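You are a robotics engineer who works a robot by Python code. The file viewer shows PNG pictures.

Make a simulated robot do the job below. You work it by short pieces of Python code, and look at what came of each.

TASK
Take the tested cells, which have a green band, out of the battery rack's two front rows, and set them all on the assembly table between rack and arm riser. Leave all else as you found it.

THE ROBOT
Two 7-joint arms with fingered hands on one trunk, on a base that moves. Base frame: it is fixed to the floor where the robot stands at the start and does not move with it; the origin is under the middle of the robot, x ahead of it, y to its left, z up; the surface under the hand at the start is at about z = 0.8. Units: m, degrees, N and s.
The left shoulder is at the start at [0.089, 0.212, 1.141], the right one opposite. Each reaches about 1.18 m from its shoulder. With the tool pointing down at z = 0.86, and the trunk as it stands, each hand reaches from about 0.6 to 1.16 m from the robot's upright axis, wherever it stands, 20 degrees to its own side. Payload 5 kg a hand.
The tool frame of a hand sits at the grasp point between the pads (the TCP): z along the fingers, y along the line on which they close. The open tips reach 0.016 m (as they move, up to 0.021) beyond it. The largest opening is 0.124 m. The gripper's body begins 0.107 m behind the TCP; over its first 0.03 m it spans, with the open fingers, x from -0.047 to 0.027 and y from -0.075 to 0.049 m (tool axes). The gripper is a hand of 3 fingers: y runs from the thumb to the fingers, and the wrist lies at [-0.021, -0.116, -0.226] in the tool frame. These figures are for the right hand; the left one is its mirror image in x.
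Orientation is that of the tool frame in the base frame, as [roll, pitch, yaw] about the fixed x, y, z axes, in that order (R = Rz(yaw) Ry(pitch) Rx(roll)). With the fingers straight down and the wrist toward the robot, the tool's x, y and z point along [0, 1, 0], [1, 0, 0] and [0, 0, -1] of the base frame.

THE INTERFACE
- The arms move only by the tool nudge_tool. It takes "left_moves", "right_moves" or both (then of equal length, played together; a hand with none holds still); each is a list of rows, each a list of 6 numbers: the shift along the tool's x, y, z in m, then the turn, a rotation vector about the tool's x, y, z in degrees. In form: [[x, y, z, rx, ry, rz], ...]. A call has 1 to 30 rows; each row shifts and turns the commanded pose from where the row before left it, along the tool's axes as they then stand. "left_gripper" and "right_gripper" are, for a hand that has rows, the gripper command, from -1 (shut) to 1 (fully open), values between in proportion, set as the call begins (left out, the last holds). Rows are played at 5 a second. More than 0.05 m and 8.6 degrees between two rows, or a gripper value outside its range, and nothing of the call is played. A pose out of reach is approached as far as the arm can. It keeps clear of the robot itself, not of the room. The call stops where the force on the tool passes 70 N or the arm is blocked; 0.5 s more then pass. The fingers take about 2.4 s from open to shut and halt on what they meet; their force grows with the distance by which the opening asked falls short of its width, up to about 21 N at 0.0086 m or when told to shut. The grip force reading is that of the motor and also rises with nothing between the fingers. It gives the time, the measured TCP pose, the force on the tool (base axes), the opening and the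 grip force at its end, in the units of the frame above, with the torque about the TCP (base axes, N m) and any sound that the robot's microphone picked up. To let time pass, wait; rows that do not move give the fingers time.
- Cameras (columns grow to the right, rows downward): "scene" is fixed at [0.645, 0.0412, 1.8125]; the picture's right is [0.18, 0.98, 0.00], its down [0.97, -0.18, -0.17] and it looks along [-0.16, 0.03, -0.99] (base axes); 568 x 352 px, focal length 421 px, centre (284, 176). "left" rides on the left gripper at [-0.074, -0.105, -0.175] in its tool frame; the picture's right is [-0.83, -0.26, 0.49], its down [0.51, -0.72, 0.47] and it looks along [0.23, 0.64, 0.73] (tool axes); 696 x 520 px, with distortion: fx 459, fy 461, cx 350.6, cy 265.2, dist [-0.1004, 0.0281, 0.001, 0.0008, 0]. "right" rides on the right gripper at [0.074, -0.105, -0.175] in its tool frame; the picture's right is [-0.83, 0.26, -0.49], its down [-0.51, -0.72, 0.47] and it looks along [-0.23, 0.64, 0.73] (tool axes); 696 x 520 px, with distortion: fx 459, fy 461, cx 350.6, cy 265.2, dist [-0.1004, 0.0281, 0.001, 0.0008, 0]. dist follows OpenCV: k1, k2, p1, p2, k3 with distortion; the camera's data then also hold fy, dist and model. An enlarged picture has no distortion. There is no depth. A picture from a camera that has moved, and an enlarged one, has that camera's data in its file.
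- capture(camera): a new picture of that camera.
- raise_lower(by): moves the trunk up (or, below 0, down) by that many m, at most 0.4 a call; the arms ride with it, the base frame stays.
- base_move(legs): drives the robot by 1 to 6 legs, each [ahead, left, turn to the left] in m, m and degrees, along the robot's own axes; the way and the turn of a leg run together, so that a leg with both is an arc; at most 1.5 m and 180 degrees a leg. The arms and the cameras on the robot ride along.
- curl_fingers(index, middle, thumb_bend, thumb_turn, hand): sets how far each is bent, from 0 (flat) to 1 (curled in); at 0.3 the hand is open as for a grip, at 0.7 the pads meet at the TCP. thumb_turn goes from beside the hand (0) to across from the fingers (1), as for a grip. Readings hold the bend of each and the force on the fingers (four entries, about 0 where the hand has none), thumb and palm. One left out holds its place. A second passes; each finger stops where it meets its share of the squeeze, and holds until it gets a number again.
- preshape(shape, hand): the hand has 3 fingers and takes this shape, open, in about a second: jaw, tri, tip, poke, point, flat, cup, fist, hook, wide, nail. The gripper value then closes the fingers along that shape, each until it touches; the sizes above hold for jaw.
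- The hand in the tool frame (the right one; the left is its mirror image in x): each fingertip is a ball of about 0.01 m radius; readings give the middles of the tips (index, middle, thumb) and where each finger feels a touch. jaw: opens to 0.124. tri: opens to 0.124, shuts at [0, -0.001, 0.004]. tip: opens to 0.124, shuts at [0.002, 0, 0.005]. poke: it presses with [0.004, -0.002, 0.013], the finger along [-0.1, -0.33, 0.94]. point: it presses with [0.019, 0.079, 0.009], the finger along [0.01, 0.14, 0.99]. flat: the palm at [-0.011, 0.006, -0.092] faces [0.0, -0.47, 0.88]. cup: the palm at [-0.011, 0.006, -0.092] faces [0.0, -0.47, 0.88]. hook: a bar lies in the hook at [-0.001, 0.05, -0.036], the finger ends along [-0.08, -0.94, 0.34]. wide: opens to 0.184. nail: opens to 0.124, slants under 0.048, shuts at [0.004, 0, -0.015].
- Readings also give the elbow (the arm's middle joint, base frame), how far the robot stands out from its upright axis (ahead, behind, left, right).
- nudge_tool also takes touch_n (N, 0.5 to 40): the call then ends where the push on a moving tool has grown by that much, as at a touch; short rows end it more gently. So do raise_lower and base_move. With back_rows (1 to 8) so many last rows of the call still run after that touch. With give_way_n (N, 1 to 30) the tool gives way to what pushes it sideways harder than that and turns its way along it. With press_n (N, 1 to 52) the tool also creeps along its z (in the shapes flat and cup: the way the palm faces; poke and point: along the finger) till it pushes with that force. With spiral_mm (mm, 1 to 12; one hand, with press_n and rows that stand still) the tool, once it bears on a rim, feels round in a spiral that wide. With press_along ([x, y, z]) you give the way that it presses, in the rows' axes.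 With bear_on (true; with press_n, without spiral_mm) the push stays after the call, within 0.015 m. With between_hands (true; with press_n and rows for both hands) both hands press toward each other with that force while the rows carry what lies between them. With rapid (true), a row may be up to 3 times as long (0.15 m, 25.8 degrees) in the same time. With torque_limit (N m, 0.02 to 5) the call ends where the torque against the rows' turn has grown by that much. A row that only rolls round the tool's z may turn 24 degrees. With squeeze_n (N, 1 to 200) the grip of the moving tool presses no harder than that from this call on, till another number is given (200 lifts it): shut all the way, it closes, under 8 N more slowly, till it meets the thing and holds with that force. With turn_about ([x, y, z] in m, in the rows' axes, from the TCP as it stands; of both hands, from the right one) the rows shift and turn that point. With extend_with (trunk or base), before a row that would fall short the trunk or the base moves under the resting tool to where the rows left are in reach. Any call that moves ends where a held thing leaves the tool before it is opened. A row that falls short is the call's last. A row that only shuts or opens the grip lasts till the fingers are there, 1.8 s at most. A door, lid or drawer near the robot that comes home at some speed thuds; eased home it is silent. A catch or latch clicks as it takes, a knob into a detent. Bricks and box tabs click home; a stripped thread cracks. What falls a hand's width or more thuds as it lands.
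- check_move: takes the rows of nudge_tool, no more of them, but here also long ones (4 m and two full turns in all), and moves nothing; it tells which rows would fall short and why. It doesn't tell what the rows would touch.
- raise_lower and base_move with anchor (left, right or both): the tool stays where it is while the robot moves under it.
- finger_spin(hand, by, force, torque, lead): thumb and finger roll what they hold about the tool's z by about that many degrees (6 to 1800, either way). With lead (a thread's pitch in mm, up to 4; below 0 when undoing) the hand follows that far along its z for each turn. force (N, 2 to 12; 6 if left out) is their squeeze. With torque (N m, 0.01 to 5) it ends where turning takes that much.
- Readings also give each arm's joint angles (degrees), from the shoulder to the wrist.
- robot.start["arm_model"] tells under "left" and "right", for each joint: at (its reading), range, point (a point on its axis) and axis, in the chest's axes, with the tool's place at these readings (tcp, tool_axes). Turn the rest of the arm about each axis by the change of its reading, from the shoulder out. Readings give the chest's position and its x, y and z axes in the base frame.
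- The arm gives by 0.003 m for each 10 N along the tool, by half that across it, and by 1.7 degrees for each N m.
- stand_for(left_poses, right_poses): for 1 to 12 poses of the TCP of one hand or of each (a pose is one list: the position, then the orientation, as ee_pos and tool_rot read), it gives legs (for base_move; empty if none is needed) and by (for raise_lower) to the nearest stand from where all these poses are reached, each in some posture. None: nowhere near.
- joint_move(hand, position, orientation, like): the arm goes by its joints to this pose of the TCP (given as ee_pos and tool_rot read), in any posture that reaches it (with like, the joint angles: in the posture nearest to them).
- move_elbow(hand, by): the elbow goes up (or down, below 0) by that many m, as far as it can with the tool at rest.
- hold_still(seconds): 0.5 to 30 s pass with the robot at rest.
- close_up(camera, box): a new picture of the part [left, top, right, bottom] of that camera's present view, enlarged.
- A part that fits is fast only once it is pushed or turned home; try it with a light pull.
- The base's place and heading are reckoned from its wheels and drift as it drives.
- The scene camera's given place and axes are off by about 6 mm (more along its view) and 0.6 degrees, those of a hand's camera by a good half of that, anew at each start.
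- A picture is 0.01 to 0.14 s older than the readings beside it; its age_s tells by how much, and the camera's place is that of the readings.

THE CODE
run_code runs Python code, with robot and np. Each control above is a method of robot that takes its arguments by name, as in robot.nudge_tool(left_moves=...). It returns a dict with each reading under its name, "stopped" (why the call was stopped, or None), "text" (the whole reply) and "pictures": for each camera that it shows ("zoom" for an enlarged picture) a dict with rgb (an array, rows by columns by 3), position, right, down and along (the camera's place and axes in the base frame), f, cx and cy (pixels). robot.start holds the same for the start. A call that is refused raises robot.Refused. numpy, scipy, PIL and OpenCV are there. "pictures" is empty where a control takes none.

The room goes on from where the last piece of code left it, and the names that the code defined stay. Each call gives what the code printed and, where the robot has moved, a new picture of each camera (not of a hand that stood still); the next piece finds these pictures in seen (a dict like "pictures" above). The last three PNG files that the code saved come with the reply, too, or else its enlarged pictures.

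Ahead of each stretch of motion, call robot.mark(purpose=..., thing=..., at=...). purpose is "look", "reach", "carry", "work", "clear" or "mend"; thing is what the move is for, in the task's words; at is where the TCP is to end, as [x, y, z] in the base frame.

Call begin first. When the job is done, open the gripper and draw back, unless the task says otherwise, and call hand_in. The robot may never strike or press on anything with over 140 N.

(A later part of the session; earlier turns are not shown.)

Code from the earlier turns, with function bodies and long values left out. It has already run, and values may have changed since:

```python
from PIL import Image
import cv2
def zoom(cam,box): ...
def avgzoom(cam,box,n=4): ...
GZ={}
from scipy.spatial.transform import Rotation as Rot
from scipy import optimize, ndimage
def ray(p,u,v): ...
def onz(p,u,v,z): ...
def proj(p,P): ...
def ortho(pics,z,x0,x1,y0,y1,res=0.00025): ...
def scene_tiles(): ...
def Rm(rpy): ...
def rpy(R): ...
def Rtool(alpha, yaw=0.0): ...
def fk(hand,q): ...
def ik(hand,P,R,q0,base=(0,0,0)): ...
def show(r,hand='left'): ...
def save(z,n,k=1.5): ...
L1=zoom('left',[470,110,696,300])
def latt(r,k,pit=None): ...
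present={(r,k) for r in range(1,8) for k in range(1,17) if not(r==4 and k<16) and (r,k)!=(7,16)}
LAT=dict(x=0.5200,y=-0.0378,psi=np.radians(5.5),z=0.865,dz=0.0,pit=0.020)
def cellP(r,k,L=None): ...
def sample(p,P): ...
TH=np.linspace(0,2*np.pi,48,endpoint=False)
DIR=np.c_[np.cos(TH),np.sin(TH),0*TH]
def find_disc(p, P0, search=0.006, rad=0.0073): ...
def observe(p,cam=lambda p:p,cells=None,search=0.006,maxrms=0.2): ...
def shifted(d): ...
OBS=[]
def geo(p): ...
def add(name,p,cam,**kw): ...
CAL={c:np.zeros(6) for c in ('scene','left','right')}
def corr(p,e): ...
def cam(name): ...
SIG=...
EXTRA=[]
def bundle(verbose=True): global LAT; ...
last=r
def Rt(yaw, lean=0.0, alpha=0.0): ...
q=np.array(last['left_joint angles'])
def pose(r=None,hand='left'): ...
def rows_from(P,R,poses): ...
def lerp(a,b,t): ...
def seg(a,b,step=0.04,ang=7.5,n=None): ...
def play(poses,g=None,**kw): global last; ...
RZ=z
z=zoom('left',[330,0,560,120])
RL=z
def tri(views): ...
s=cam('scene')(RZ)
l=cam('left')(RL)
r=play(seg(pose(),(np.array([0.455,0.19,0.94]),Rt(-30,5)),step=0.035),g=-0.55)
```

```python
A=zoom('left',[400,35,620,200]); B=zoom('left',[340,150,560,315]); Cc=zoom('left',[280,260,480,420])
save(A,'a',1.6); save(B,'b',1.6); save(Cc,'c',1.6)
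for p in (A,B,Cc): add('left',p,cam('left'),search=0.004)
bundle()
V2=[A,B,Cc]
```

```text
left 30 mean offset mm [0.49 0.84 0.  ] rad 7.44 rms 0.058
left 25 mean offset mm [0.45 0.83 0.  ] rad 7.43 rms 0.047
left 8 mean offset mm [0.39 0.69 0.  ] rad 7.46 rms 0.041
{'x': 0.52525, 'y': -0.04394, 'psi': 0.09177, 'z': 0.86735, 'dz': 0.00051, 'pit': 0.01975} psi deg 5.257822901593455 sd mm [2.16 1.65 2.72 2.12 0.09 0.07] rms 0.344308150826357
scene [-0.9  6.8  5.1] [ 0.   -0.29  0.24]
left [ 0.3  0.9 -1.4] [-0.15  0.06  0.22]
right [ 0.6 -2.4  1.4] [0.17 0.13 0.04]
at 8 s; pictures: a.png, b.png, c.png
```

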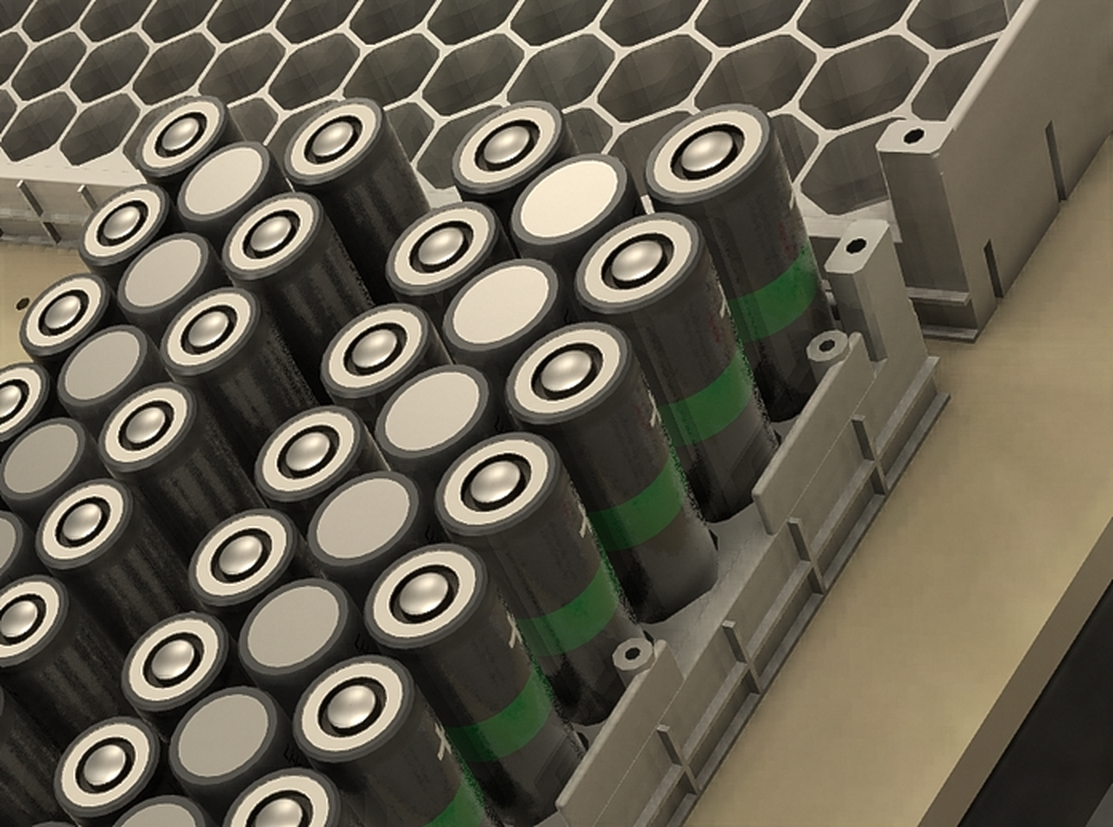

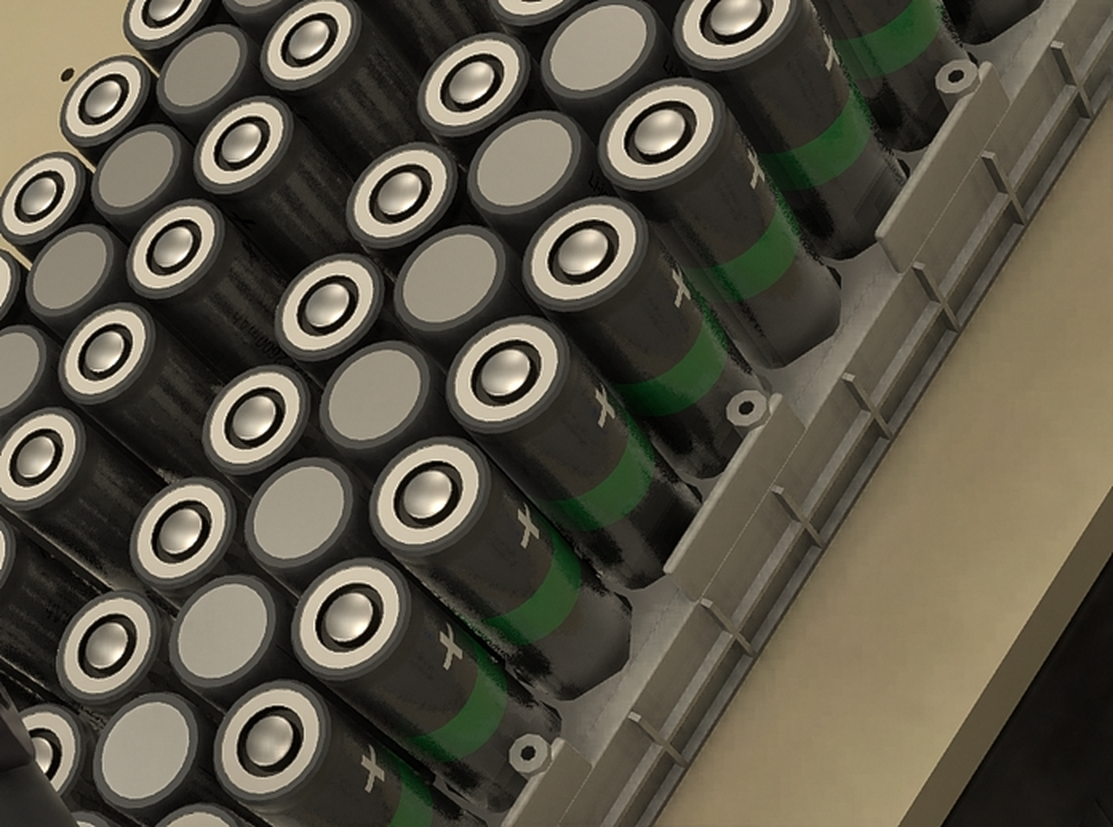

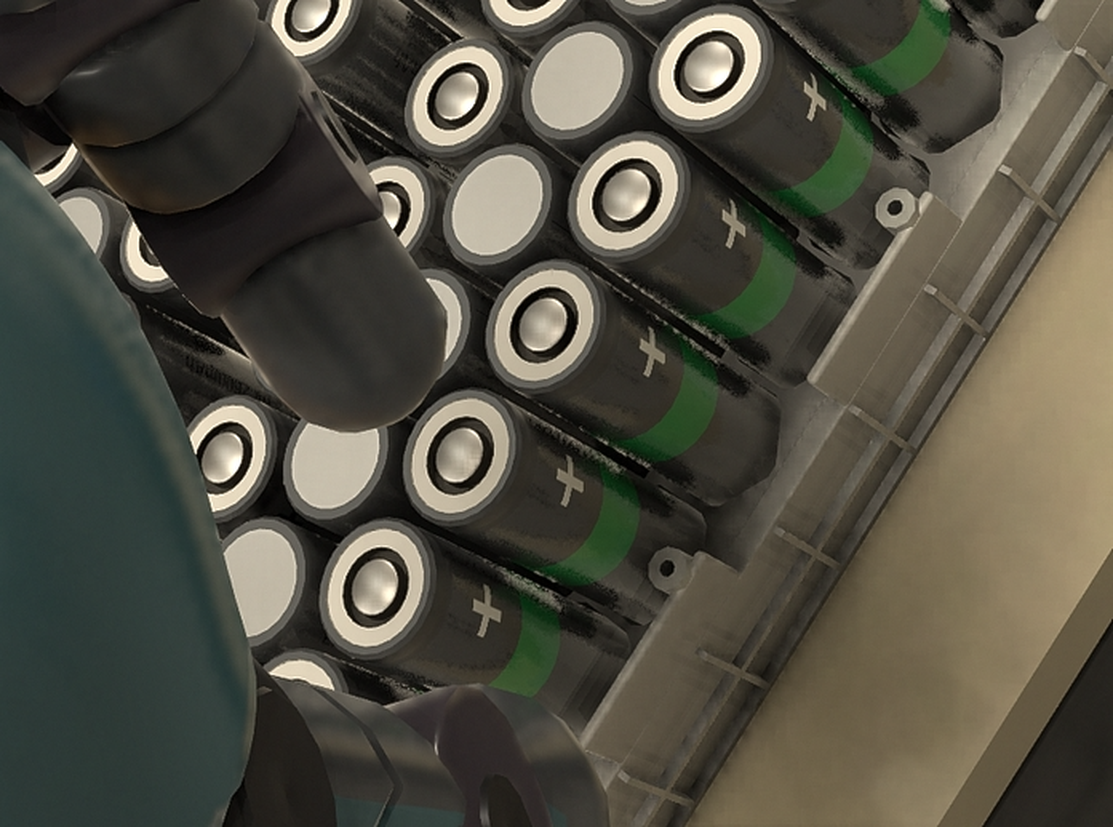

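```python
def tool_ray(p,u,v,r=None):
    P,R=pose(r); return R.T@(np.array(p['position'])-P),R.T@ray(p,u,v)
q=cam('left')(Cc)
for u,v in ((350,335),(290,245),(170,60)):
    o,d=tool_ray(q,u/1.6,v/1.6); print(np.round((o+d*(-0.001-o[0])/d[0])*1000,1))
c=cellP(1,1); R=Rt(-60,15); inw=Rt(-60)[:,0]
hov=c-inw*0.035+[0,0,0.025]; print(hov)
robot.mark(purpose='reach',thing='first tested cell of the front row',at=list(map(float,c-inw*0.01)))
r=play(seg(pose(),(hov,R),step=0.035),g=-0.70); show(r)
```

```text
[-1.  17.3  1.8]
[-1.  24.4 -6.1]
[ -1.   39.1 -21.2]
[ 0.4966744  -0.06414202  0.89234701]
t 10.1 stopped None
  ee_pos [0.4993, -0.0602, 0.8951]
  tool_rot [179.9, -14.6, 35.1]
  ft_force [-0.7, -0.2, -0.2]
  ft_torque [0.02, 0.01, 0.01]
  width 0.0159
  grasp_force 0.1
  bend [0.63, 0.93, 0.66, 1.0]
  finger forces [0.0, 0.1, 0.0, 0.0, 0.1, 0.0]
  fingertips [[-0.0018, 0.0194, 0.005], [0.0117, -0.0038, -0.0574], [-0.0001, -0.0193, 0.0038]]
  joint angles [82.7, 16.4, -35.7, 101.7, 40.2, -90.0, -12.2]
  elbow [0.1528, 0.2756, 0.8586]
at 10 s; pictures: scene, left
```

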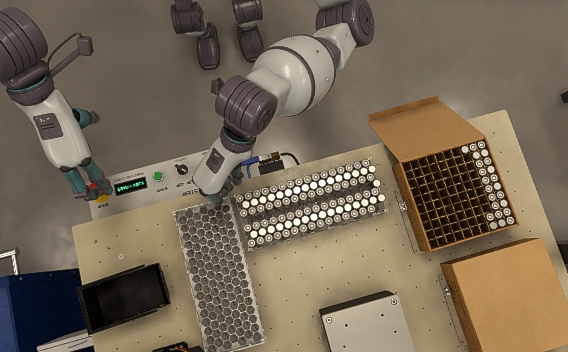

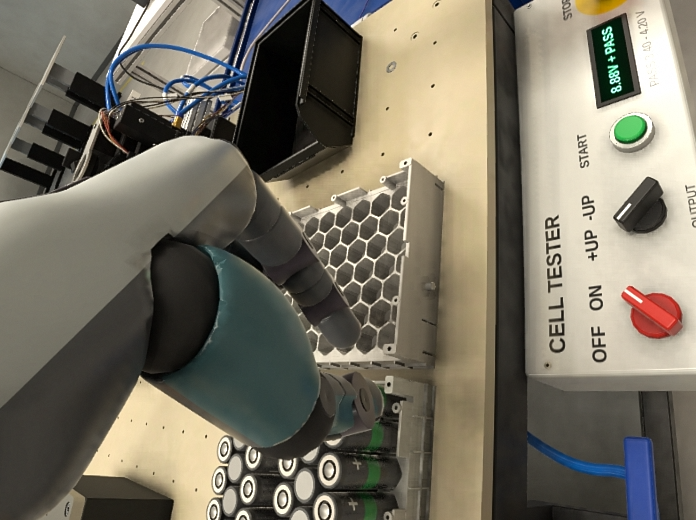

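```python
r=robot.close_up(camera='left',box=[255,270,435,450]); print(r.keys()); F1=r['pictures']['zoom']
print(F1['position'],seen['left']['position'])
def tips_world(r=None):
    r=r or last; P,R=pose(r); return np.array(r['left_fingertips'])@R.T+P
def overlay(z,name,k=1.6,cells=(),r=None):
    q=cam('left')(z); im=cv2.resize(np.clip(z['rgb'],0,255).astype(np.uint8),None,fx=k,fy=k,interpolation=cv2.INTER_CUBIC)
    for t in tips_world(r)[[0,2]]:
        d=t-q['position']; d/=np.linalg.norm(d); a=np.cross(d,[0,0,1]); a/=np.linalg.norm(a); b=np.cross(d,a)
        for uv in proj(q,t+0.01*(np.cos(TH)[:,None]*a+np.sin(TH)[:,None]*b))*k: cv2.circle(im,(int(uv[0]),int(uv[1])),1,(255,0,0),-1)
    for rk in cells:
        for uv in proj(q,cellP(*rk)+DIR*0.0091)*k: cv2.circle(im,(int(uv[0]),int(uv[1])),1,(0,255,255),-1)
    Image.fromarray(im).save(name+'.png')
overlay(F1,'a',cells=[(1,1),(1,2),(2,1)])
A=zoom('left',[200,400,420,520]); overlay(A,'b',cells=[(1,3),(1,4),(2,3)])
ob=add('left',A,cam('left'),search=0.003); bundle()
```

```text
dict_keys(['stopped', 'text', '2.83 times; it has an f, cx and cy of its own', 'pictures'])
[ 0.3448 -0.0394  1.0445] [ 0.3448 -0.0394  1.0445]
left 11 mean offset mm [ 2.85 -0.16  0.  ] rad 7.44 rms 0.066
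{'x': 0.52852, 'y': -0.04617, 'psi': 0.09303, 'z': 0.87372, 'dz': 0.00052, 'pit': 0.01993} psi deg 5.330491361663665 sd mm [2.14 0.86 1.96 2.29 0.09 0.06] rms 0.4451608015822997
scene [ -1.5   8.3 -10.3] [-0.02 -0.3   0.17]
left [-4.1 -2.7 -6.2] [-0.02 -0.05  0.1 ]
right [ 6.  -4.3 -1.6] [0.42 0.24 0.22]
at 10 s; pictures: a.png, b.png
```

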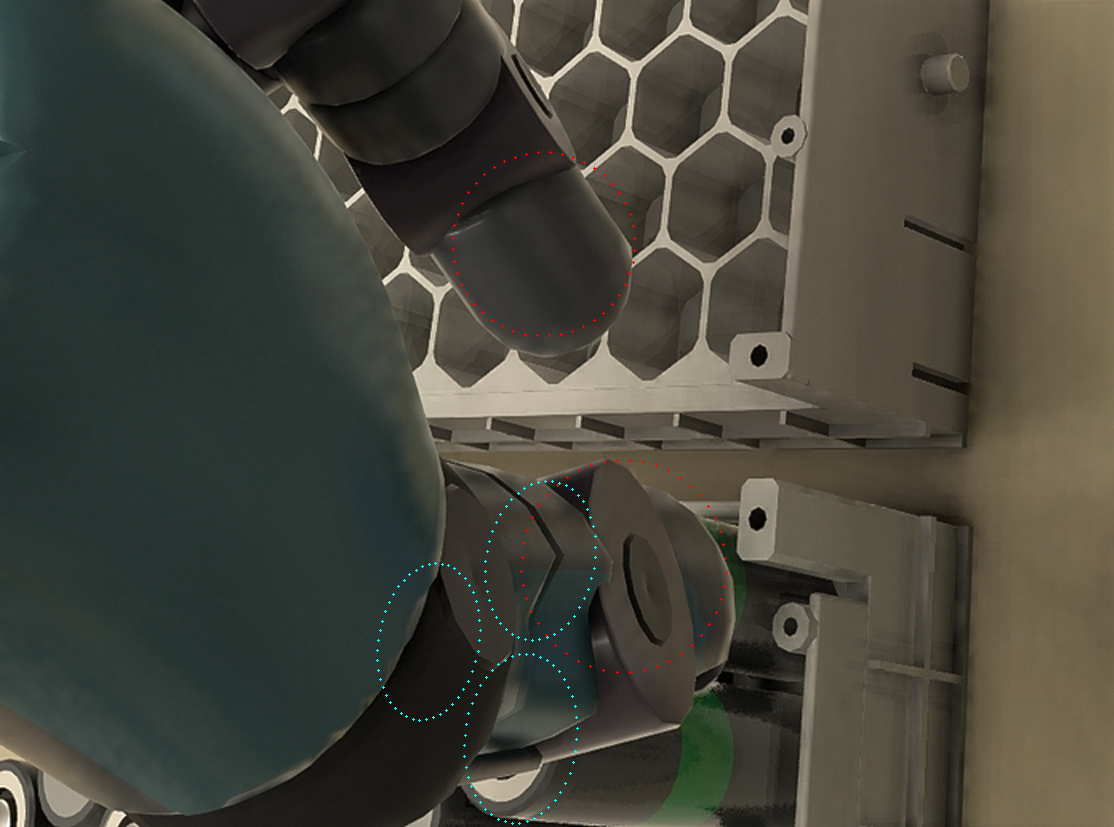

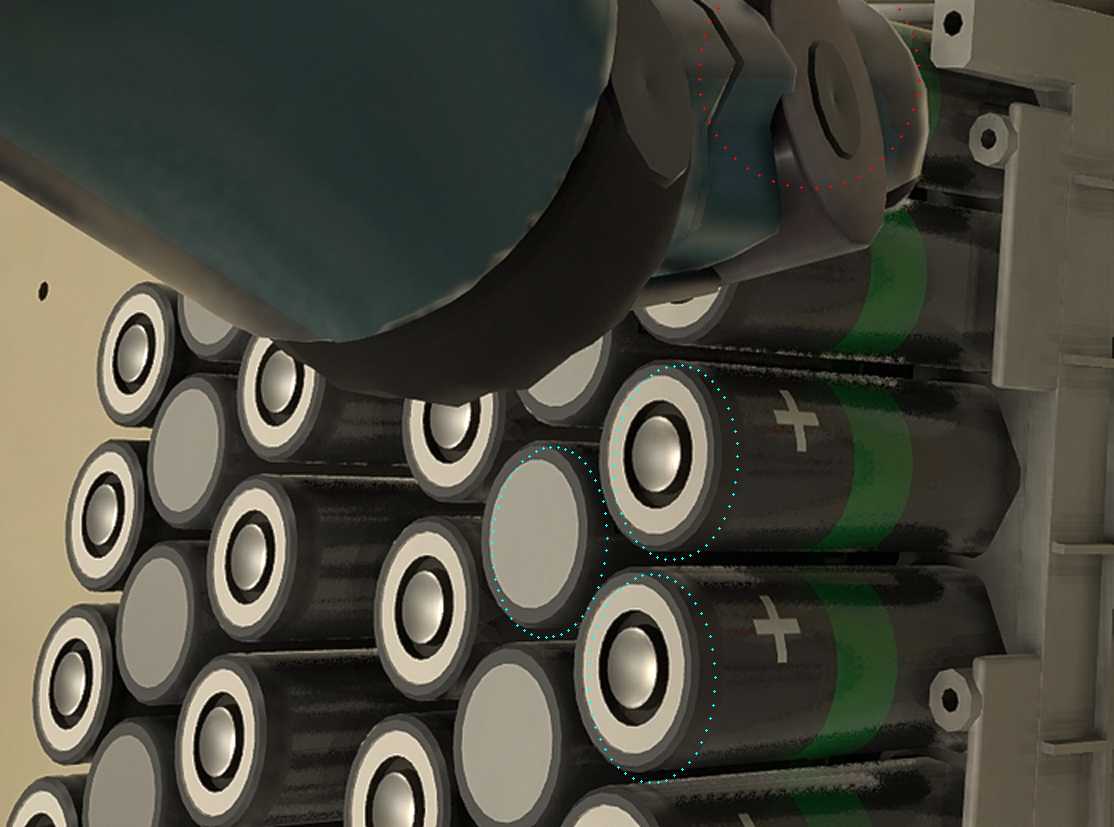

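```python
p0=robot.start['pictures']['left']; P0,R0=pose(robot.start)
MNT_t=R0.T@(p0['position']-P0); MNT_R=R0.T@np.array([p0['right'],p0['down'],p0['along']]).T
print(MNT_t)
def pose_pic(p):
    B=np.array([p['right'],p['down'],p['along']]).T@MNT_R.T; U,_,Vt=np.linalg.svd(B); R=U@Vt
    return np.array(p['position'])-R@MNT_t,R
for n,p in (('L1',L1),('V2',V2[0]),('F1',F1)):
    P,R=pose_pic(p); print(n,np.round(P,4),np.round(rpy(R),2))
TIPOBS=[(geo(F1),tips_world()[0],np.array([546,262])/1.6,0.001),(geo(F1),tips_world()[2],np.array([632,585])/1.6,0.0012)]
VN={}
def vkey(p): return tuple(np.round(p['position'],3))
def bundle(verbose=True,sp=0.0006,sr=0.1):
    keys=['x','y','psi','z','dz','pit']; vk=sorted({vkey(p) for n,p,o in OBS if n!='scene'})
    def unpack(x): return dict(zip(keys,x[:6])),{c:x[6+6*i:12+6*i] for i,c in enumerate(CAL)},{k:x[24+6*i:30+6*i] for i,k in enumerate(vk)}
    def f(x):
        L,Cc,V=unpack(x); res=[]
        for name,p,ob in OBS:
            if not ob: continue
            q=corr(p,Cc[name]+(V[vkey(p)] if name!='scene' else 0)); P=np.array([cellP(*o[0],L) for o in ob]); uv=np.array([o[1] for o in ob])
            d=(P-q['position'])@q['along']; res.append(((proj(q,P)-uv)*d[:,None]/p['f']/0.00015).ravel())
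        for c in Cc: res.append(Cc[c]/SIG[c])
        for k in V: res.append(V[k]/np.r_[[sp]*3,[np.radians(sr)]*3])
        for p,P,uv,s in TIPOBS:
            q=corr(p,Cc['left']); res.append((proj(q,P)[0]-uv)*((P-q['position'])@q['along'])/p['f']/s)
        res.append([(L['pit']-0.02)/0.0003,L['dz']/0.001])
        for e in EXTRA: res.append(e(L,Cc))
        return np.concatenate(res)
    x0=np.r_[[LAT[k] for k in keys],np.concatenate(list(CAL.values())),np.concatenate([VN.get(k,np.zeros(6)) for k in vk])]
    s=optimize.least_squares(f,x0,x_scale=0.001,loss='soft_l1',f_scale=2)
    L,Cc,V=unpack(s.x); LAT.update(L); CAL.update(Cc); VN.update(V); sd=np.sqrt(np.diag(np.linalg.inv(s.jac.T@s.jac)))
    if verbose:
        print({k:round(float(v),5) for k,v in L.items()},'psi deg',np.degrees(L['psi']),'sd mm',np.round(sd[:6]*1000,2),'rms',np.sqrt(np.mean(s.fun**2)))
        for c in Cc: print(c,np.round(Cc[c][:3]*1000,1),np.round(np.degrees(Cc[c][3:]),2))
        for k in V: print('  ',[float(a) for a in k],np.round(V[k][:3]*1000,1),np.round(np.degrees(V[k][3:]),2))
bundle(); overlay(F1,'a',cells=[(1,1),(1,2),(2,1)])
S1=zoom('scene',[190,165,270,235]); q=cam('scene')(S1); k=2
im=cv2.resize(S1['rgb'],None,fx=k,fy=k,interpolation=cv2.INTER_CUBIC)
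for t in tips_world()[[0,2]]:
    for uv in proj(q,t+DIR*0.01)*k: cv2.circle(im,(int(uv[0]),int(uv[1])),1,(255,0,0),-1)
Image.fromarray(im).save('b.png')
R2=zoom('right',[0,90,260,290]); save(R2,'c',1.6)
```

```text
[-0.0735     -0.10490545 -0.17491717]
L1 [0.4354 0.3836 0.9438] [-1.7981e+02 -1.1000e-01  8.9990e+01]
V2 [0.4542 0.1886 0.9384] [-179.91   -5.18   65.38]
F1 [ 0.4997 -0.0592  0.8941] [179.92 -14.71  35.04]
{'x': 0.52527, 'y': -0.04525, 'psi': 0.09255, 'z': 0.86983, 'dz': 0.00051, 'pit': 0.01973} psi deg 5.3029274197135035 sd mm [1.86 0.94 2.07 2.05 0.04 0.07] rms 0.6506379932947582
scene [-1.7  8.1  3.5] [ 0.1  -0.33  0.2 ]
left [ 0.3 -1.4 -3.2] [-0.21  0.04  0.19]
right [ 1.4 -2.5  0.6] [0.24 0.21 0.03]
   [0.307, -0.21, 1.199] [ 0.1 -0.1  0. ] [0.03 0.03 0.  ]
   [0.322, 0.151, 1.106] [-0.3 -0.1  0.1] [ 0.01 -0.01  0.  ]
   [0.331, 0.31, 1.119] [ 0.2  0.  -0.2] [-0.01  0.04  0.03]
   [0.345, -0.039, 1.044] [ 0.3  0.2 -0.2] [-0.04  0.   -0.01]
at 10 s; pictures: a.png, b.png, c.png
```

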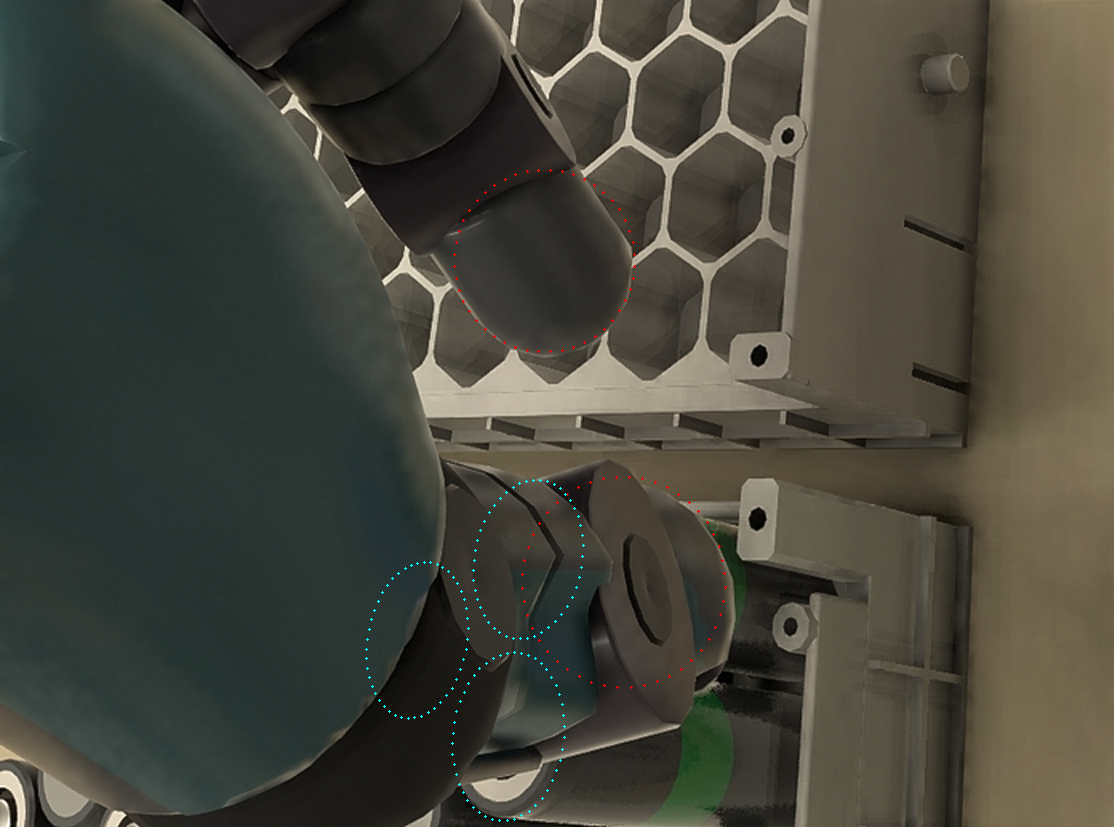

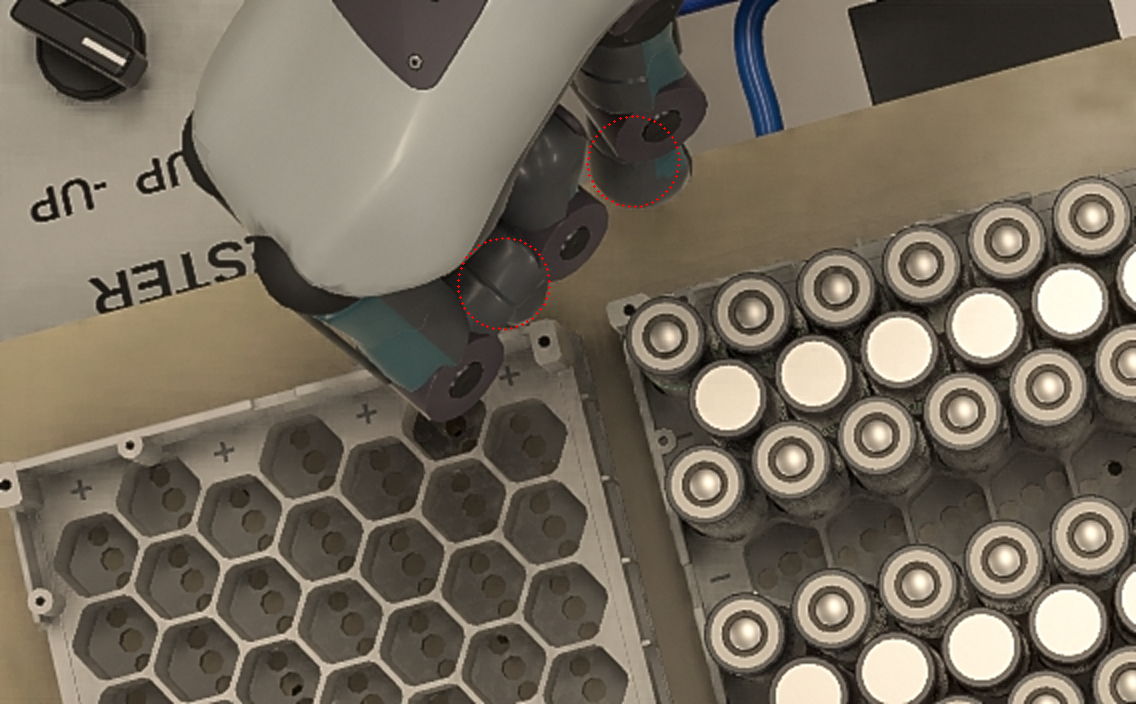

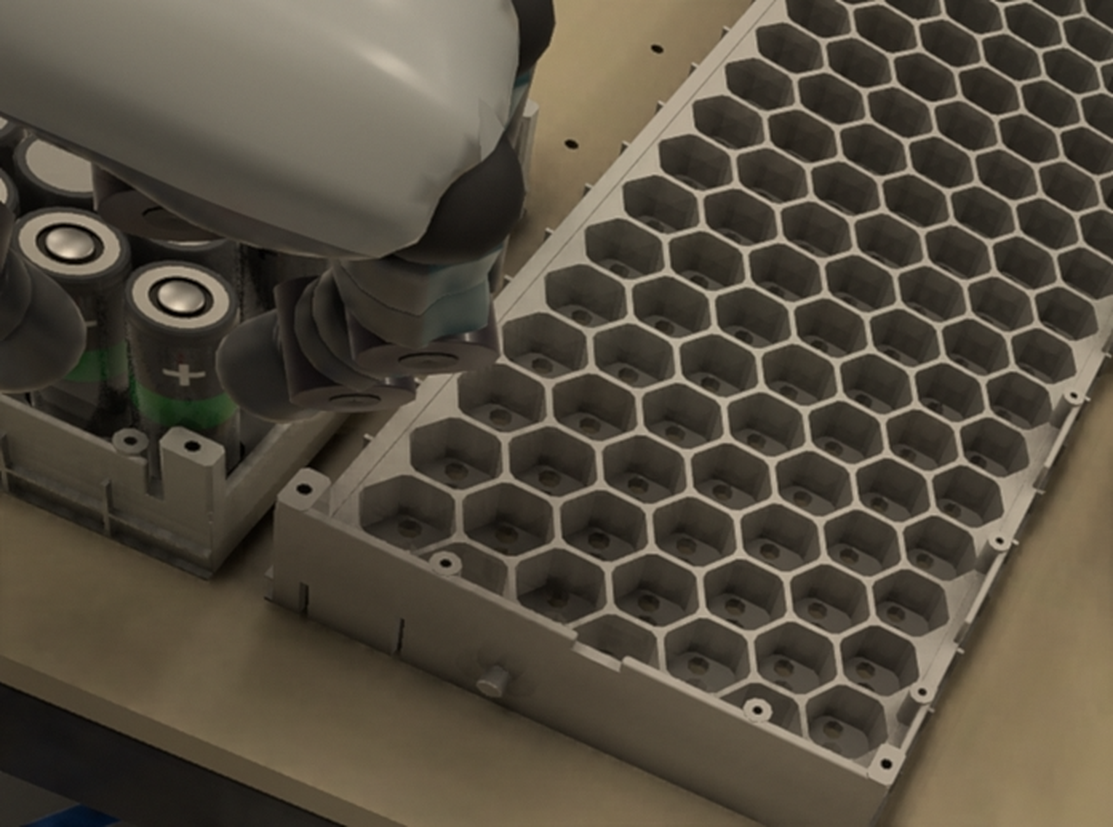

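```python
Pp,Rp=pose_pic(F1); tw=np.array(last['left_fingertips'])@Rp.T+Pp
TIPOBS[:]=[(geo(F1),tw[0],np.array([546,262])/1.6,0.0007),(geo(F1),tw[2],np.array([632,585])/1.6,0.001)]
def mk(name,p,P,uv,s):
    p=geo(p)
    def e(L,Cc):
        q=corr(p,Cc[name]); return (proj(q,P)[0]-uv)*((P-q['position'])@q['along'])/p['f']/s
    return e
EXTRA[:]=[mk('scene',S1,tw[2],np.array([641,160])/2,0.001),mk('right',R2,tw[0],np.array([274,364])/1.6,0.001),mk('right',R2,tw[2],np.array([24,332])/1.6,0.0012)]
bundle()
q=cam('right')(R2); k=1.6
im=cv2.resize(R2['rgb'],None,fx=k,fy=k,interpolation=cv2.INTER_CUBIC)
for t in tw[[0,2]]:
    d=t-q['position']; d/=np.linalg.norm(d); a=np.cross(d,[0,0,1]); a/=np.linalg.norm(a); b=np.cross(d,a)
    for uv in proj(q,t+0.01*(np.cos(TH)[:,None]*a+np.sin(TH)[:,None]*b))*k: cv2.circle(im,(int(uv[0]),int(uv[1])),1,(255,0,0),-1)
Image.fromarray(im).save('a.png')
l=cam('left')(F1)
X,e=tri([(l,532/1.6,85/1.6),(q,352/1.6,400/1.6)]); print('index DIP disc',np.round(Rp.T@(X-Pp)*1000,1),e)
for x in (-0.010,-0.012):
    o,d=Rp.T@(l['position']-Pp),Rp.T@ray(l,647/1.6,588/1.6); print('thumb IP',np.round((o+d*(x-o[0])/d[0])*1000,1))
    s=cam('scene')(S1); o,d=Rp.T@(s['position']-Pp),Rp.T@ray(s,662/2,125/2); print('thumb IP scene',np.round((o+d*(-x-o[0])/d[0])*1000,1))
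```

```text
{'x': 0.52575, 'y': -0.04521, 'psi': 0.09327, 'z': 0.86876, 'dz': 0.00051, 'pit': 0.01976} psi deg 5.344079395192213 sd mm [0.77 0.6  1.83 1.1  0.04 0.04] rms 0.6580377173300195
scene [-1.4  8.6  3. ] [ 0.09 -0.34  0.16]
left [ 0.5 -0.7 -2.7] [-0.24  0.02  0.16]
right [ 1.8 -2.3  1.1] [ 0.23  0.21 -0.01]
   [0.307, -0.21, 1.199] [-0.  -0.2  0. ] [0.05 0.01 0.  ]
   [0.322, 0.151, 1.106] [-0.2 -0.3  0.1] [ 0.02 -0.    0.  ]
   [0.331, 0.31, 1.119] [ 0.1 -0.  -0.2] [-0.01  0.02  0.03]
   [0.345, -0.039, 1.044] [ 0.5 -0.1 -0.1] [-0.01  0.01 -0.02]
index DIP disc [-13.4  29.1 -11.3] [np.float64(0.34), np.float64(0.34)]
thumb IP [-10.  -29.6 -15.2]
thumb IP scene [ 10.  -27.5 -21.3]
thumb IP [-12.  -31.9 -20.2]
thumb IP scene [ 12.  -27.3 -25.4]
at 10 s; pictures: a.png
```

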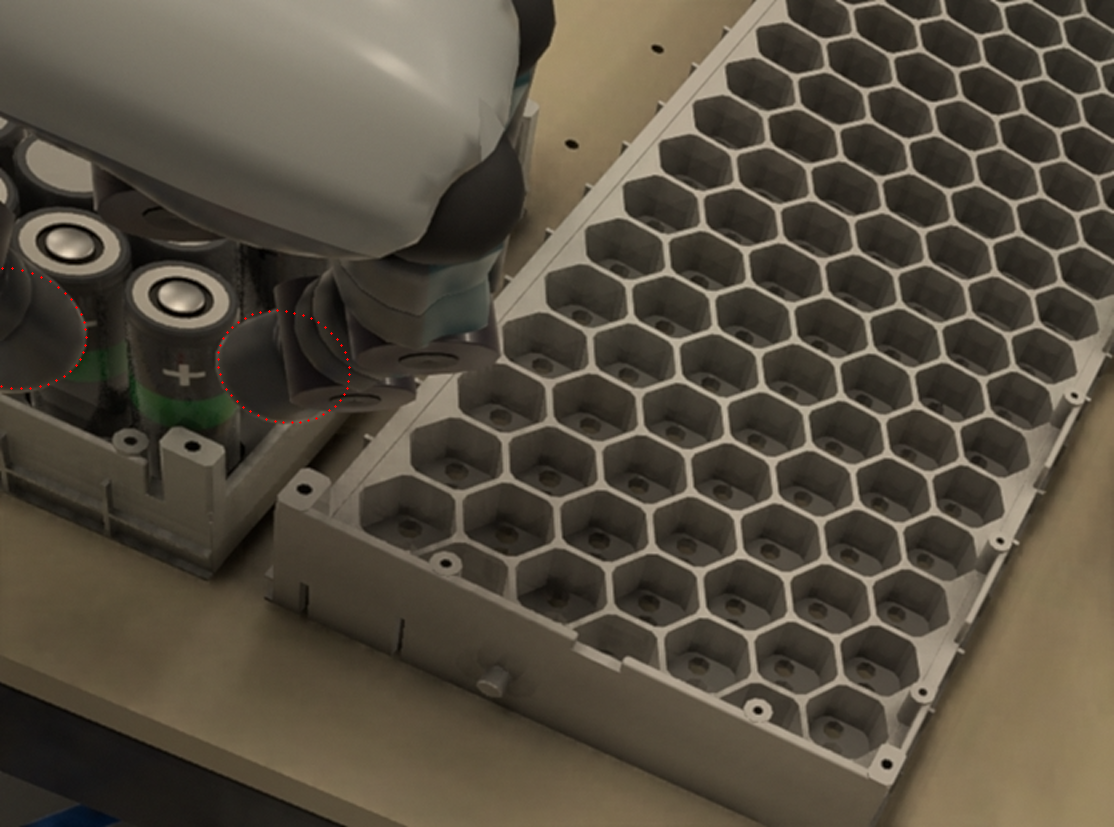

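```python
RC=0.0091
def visible(Ps,o,own,cells,marg=0.0002):
    ok=np.ones(len(Ps),bool); D=o-Ps
    for rk in cells:
        if rk==own: continue
        c=cellP(*rk); tmax=np.clip((c[2]-Ps[:,2])/D[:,2],0,1); d2=D[:,:2]
        t=np.clip(((c[:2]-Ps[:,:2])*d2).sum(1)/(d2**2).sum(1),0,tmax)
        ok&=np.linalg.norm(Ps[:,:2]+d2*t[:,None]-c[:2],axis=1)>RC+marg
    return ok
def green(p,name,rk,cells=None,marg=0.0001):
    q=cam(name)(p); c=cellP(*rk); th=np.linspace(0,2*np.pi,180,endpoint=False); n=np.c_[np.cos(th),np.sin(th),0*th]
    Ps=np.concatenate([c+n*RC-[0,0,d] for d in (0.030,0.0315,0.033,0.0345)]); N=np.tile(n,(4,1))
    m=((q['position']-Ps)*N).sum(1)>0.01; m&=visible(Ps,q['position'],rk,cells or present,marg)
    uv=proj(q,Ps)-0.5; h,w=p['rgb'].shape[:2]; m&=(uv[:,0]>1)&(uv[:,0]<w-2)&(uv[:,1]>1)&(uv[:,1]<h-2)
    if m.sum()<3: return None
    col=np.array([ndimage.map_coordinates(p['rgb'][...,i].astype(float),[uv[m,1],uv[m,0]],order=1) for i in range(3)]).T
    return int(m.sum()),round(float(np.median(col[:,1]-(col[:,0]*0.62+col[:,2]*0.38))),1)
for r_ in (1,2,3):
    print('row',r_,[(k,[g for g in (green(GZ[n],'scene',(r_,k)) for n in 'abc') if g]) for k in range(1,17)])
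def Rg(lean,iota,az=150.):
    # az: the closing axis' bearing, from the row's direction toward the rack's inside
    return Rot.from_euler('z',LAT['psi']+np.radians(90-az)).as_matrix()@np.array([[0,1,0],[1,0,0],[0,0,-1.]]).T@Rot.from_euler('x',-iota,degrees=True).as_matrix()@Rot.from_euler('y',lean,degrees=True).as_matrix()
print(np.round(Rg(25,8),2))
def dcyl(P,c):
    h=np.linalg.norm(P[:,:2]-c[:2],axis=1)-RC; v=P[:,2]-c[2]
    return np.where(v>0,np.hypot(np.maximum(h,0),v),h)
def bearing(a): 
    a=np.radians(a); return Rot.from_euler('z',LAT['psi']).apply([np.sin(a),np.cos(a),0])
for lean,iota in ((15,0),(25,0),(25,8),(25,12),(35,8),(35,12)):
  R=Rg(lean,iota); out=[]
  for dep in (0.002,0.004,0.006):
    c=cellP(1,10); t=c+bearing(179)*0.0191-[0,0,dep]
    link=t+np.linspace(0,1,20)[:,None]*(R@np.array([-0.0007,0.0097,-0.0163]))
    out.append(np.round([(dcyl(link,cellP(*rk)).min()-0.01)*1000 for rk in ((2,9),(2,8))],1))
  print(lean,iota,out)
```

```text
row 1 [(1, [(172, 2.3)]), (2, [(120, 1.5)]), (3, [(109, 1.1)]), (4, [(105, 0.7)]), (5, [(102, 0.4)]), (6, [(109, 0.9), (109, 0.9)]), (7, [(80, 1.2), (120, 0.9)]), (8, [(133, 0.3)]), (9, [(117, 0.8)]), (10, [(101, 0.6)]), (11, [(80, 0.1), (50, 0.3)]), (12, [(59, 0.7), (59, 0.7)]), (13, [(20, 0.3), (38, -0.2)]), (14, [(26, 0.1)]), (15, [(21, -0.4)]), (16, [(16, -0.3)])]
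row 2 [(1, [(172, 1.4)]), (2, [(151, 3.6)]), (3, [(137, 2.2)]), (4, [(135, 2.0)]), (5, [(134, 1.3), (79, 0.8)]), (6, [(129, 0.8), (144, 0.7)]), (7, [(165, 0.3)]), (8, [(152, -0.6)]), (9, [(117, -0.8)]), (10, [(86, -0.7)]), (11, [(63, -0.7), (63, -0.9)]), (12, [(24, -1.1), (50, -0.9)]), (13, [(31, -1.0)]), (14, [(20, -0.9)]), (15, [(17, -1.2)]), (16, [(16, -1.0)])]
row 3 [(1, [(126, 0.1)]), (2, [(320, 0.3)]), (3, [(320, 0.3)]), (4, [(316, -0.2)]), (5, [(316, -0.4)]), (6, [(316, -0.3), (34, -0.2)]), (7, [(92, -0.0), (237, -0.1)]), (8, [(296, -0.4)]), (9, [(259, -0.2)]), (10, [(234, 0.2)]), (11, [(219, 0.3)]), (12, [(200, 0.3), (10, -1.0)]), (13, [(90, -0.1)]), (14, [(181, -0.4)]), (15, [(168, -0.5)]), (16, [(160, -0.3)])]
[[ 0.71  0.57  0.42]
 [ 0.57 -0.81  0.14]
 [ 0.42  0.14 -0.9 ]]
15 0 [array([ 0. , -0.7]), array([ 0. , -1.3]), array([ 0. , -1.8])]
25 0 [array([ 0. , -0.3]), array([ 0. , -0.7]), array([ 0. , -0.9])]
25 8 [array([0. , 0.2]), array([ 0., -0.]), array([ 0. , -0.1])]
25 12 [array([0. , 0.4]), array([0. , 0.3]), array([0. , 0.2])]
35 8 [array([0. , 0.4]), array([0. , 0.4]), array([0. , 0.4])]
35 12 [array([0. , 0.6]), array([0. , 0.6]), array([0. , 0.6])]
at 10 s; pictures: none, as the robot has not moved
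```

```python
LEAN,IOTA=28.,10.
TI=np.array([-0.0019,0.0170,0.0050]); TT=np.array([-0.0001,-0.0170,0.0039])
def Rgrasp(lean=None,iota=None,az=150.):
    R=Rg(LEAN if lean is None else lean,IOTA if iota is None else iota,az)
    d=(TI-TT)/np.linalg.norm(TI-TT); ax=np.cross(d,[0,1,0])
    return R@Rot.from_rotvec(ax/np.linalg.norm(ax)*np.arcsin(np.linalg.norm(ax))).as_matrix()
def grasp_pose(c,off=0.0093,side=0.0,dep=0.0045,R=None):
    R=Rgrasp() if R is None else R
    M=c+bearing(240)*off+bearing(330)*side; M=M-[0,0,dep+(R@(TI-TT))[2]/2]
    return M-R@((TI+TT)/2),R
def now():
    global last_pic
    last_pic=robot.capture(camera='left')['pictures']['left']; return pose_pic(last_pic)
CUR=now(); print(CUR[0])
def play(poses,g=None,**kw):
    global last,CUR
    rows=rows_from(*CUR,poses)
    if g is not None: kw['left_gripper']=float(g)
    last=robot.nudge_tool(left_moves=rows,**kw)
    CUR=poses[-1] if not last['stopped'] else pose(last)
    return last
G=grasp_pose(cellP(1,1)); pre=(G[0]+bearing(240)*0.008,G[1]); print(np.round(G[0],4),rpy(G[1]))
robot.mark(purpose='reach',thing='first tested cell of the front row',at=list(map(float,G[0])))
r=play(seg(CUR,pre,n=5),g=-0.735); show(r); print(np.round(pre[0],4)); print(r['text'])
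```

```text
[ 0.49970812 -0.05919488  0.89411697]
[ 0.5166 -0.0505  0.8656] [165.33736762 -26.8576337   43.93820879]
t 11.6 stopped None
  ee_pos [0.5091, -0.0565, 0.8663]
  tool_rot [164.8, -26.7, 44.3]
  ft_force [0.2, -0.4, -0.3]
  ft_torque [-0.01, 0.0, 0.0]
  width 0.0147
  grasp_force 0.0
  bend [0.64, 0.93, 0.66, 1.0]
  finger forces [0.0, 0.0, 0.0, 0.1, 0.0, 0.0]
  fingertips [[-0.0017, 0.0192, 0.0048], [0.0117, -0.0038, -0.0574], [0.0004, -0.0188, 0.0043]]
  joint angles [73.1, 19.9, -37.1, 110.1, 23.9, -72.9, -10.3]
  elbow [0.0964, 0.3053, 0.8066]
[ 0.5101 -0.0551  0.8656]
time: 11.6
left_ee_pos: [0.5091, -0.0565, 0.8663]
left_tool_rot: [164.8, -26.7, 44.3]
left_ft_force: [0.2, -0.4, -0.3]
left_ft_torque: [-0.01, 0.0, 0.0]
left_width: 0.0147
left_grasp_force: 0.0
left_shape: tip
left_bend: [0.64, 0.93, 0.66, 1.0]
left_finger forces: [0.0, 0.0, 0.0, 0.1, 0.0, 0.0]
left_fingertips: [[-0.0017, 0.0192, 0.0048], [0.0117, -0.0038, -0.0574], [0.0004, -0.0188, 0.0043]]
left_joint angles: [73.1, 19.9, -37.1, 110.1, 23.9, -72.9, -10.3]
left_elbow: [0.0964, 0.3053, 0.8066]
right_ee_pos: [0.4127, -0.2848, 1.0253]
right_tool_rot: [-180.0, 0.1, 90.0]
right_ft_force: [0.1, -0.2, 0.2]
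right_ft_torque: [0.0, 0.02, -0.04]
right_width: 0.1236
right_grasp_force: 0.0
right_shape: jaw
right_bend: [0.3, 0.3, 0.3, 0.97]
right_finger forces: [0.0, 0.0, 0.0, 0.0, 0.1, 0.0]
right_fingertips: [[0.0093, 0.0713, 0.0044], [-0.0157, 0.0726, 0.0048], [-0.0003, -0.0722, 0.0018]]
right_joint angles: [99.8, 52.6, -45.6, 119.4, -122.7, 97.3, -129.3]
right_elbow: [0.0773, -0.6236, 1.0392]
left joints allow a turn about the tool's z of: [210.0, -150.0]
trunk travel left (down, up): [-0.333, 0.231]
robot x, y, heading: [-0.304, -0.0489, -0.1]
stands out: [0.853, 0.288, 0.442, 0.671]
chest position: [-0.2337, -0.0501, 1.1523]
chest axes: [[0.8347, -0.0014, -0.5507], [0.0015, 1.0, -0.0002], [0.5507, -0.0007, 0.8347]]
at 12 s; pictures: scene, left
```

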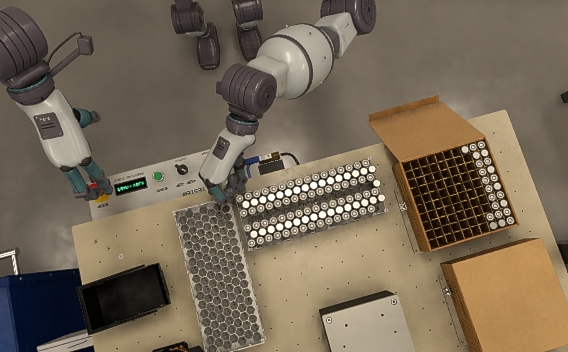

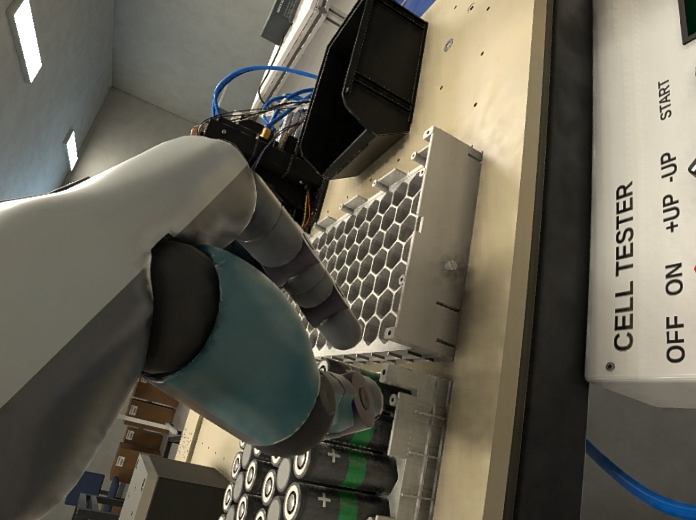

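```python
def ov(name,box,fn,k=1.6,cells=(),tips=None):
    z=zoom(name,box); q=cam(name)(z); im=cv2.resize(z['rgb'],None,fx=k,fy=k,interpolation=cv2.INTER_CUBIC)
    if tips is not None:
      for t in tips:
        d=t-q['position']; d/=np.linalg.norm(d); a=np.cross(d,[0,1,0]); a/=np.linalg.norm(a); b=np.cross(d,a)
        for uv in proj(q,t+0.01*(np.cos(TH)[:,None]*a+np.sin(TH)[:,None]*b))*k: cv2.circle(im,(int(uv[0]),int(uv[1])),1,(255,0,0),-1)
    for rk in cells:
        for uv in proj(q,(cellP(*rk) if len(rk)==2 else np.array(rk))+DIR*RC)*k: cv2.circle(im,(int(uv[0]),int(uv[1])),1,(0,255,255),-1)
    if fn: Image.fromarray(im).save(fn+'.png')
    return z,im
def tipsW(pz): return (np.array(last['left_fingertips'])@pz[1].T+pz[0])[[0,2]]
pz=now(); print(np.round(pz[0],4),np.round(rpy(pz[1]),2),'minus wanted mm',np.round((pz[0]-pre[0])*1000,1))
tw=tipsW(pz)
S2,_=ov('scene',[210,175,280,225],'a',2,[(1,1),(1,2),(2,1)],tw)
R3,_=ov('right',[0,120,130,230],'b',1.6,[(1,1),(1,2),(2,1)],tw)
L3,_=ov('left',[220,290,460,520],'c',1.6,[(1,1),(1,2),(1,3),(1,4),(2,3)],tw)
for o in observe(L3,cam('left'),search=0.003): print(o[0],np.round(o[2]*1000,1),round(o[4],2))
```

```text
[ 0.5118 -0.0542  0.8668] [165.   -26.85  44.32] minus wanted mm [1.7 0.9 1.2]
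(2, 3) [3.3 0.5 0. ] 0.09
(3, 4) [4.  0.8 0. ] 0.13
(6, 4) [3.7 1.  0. ] 0.12
at 12 s; pictures: a.png, b.png, c.png
```

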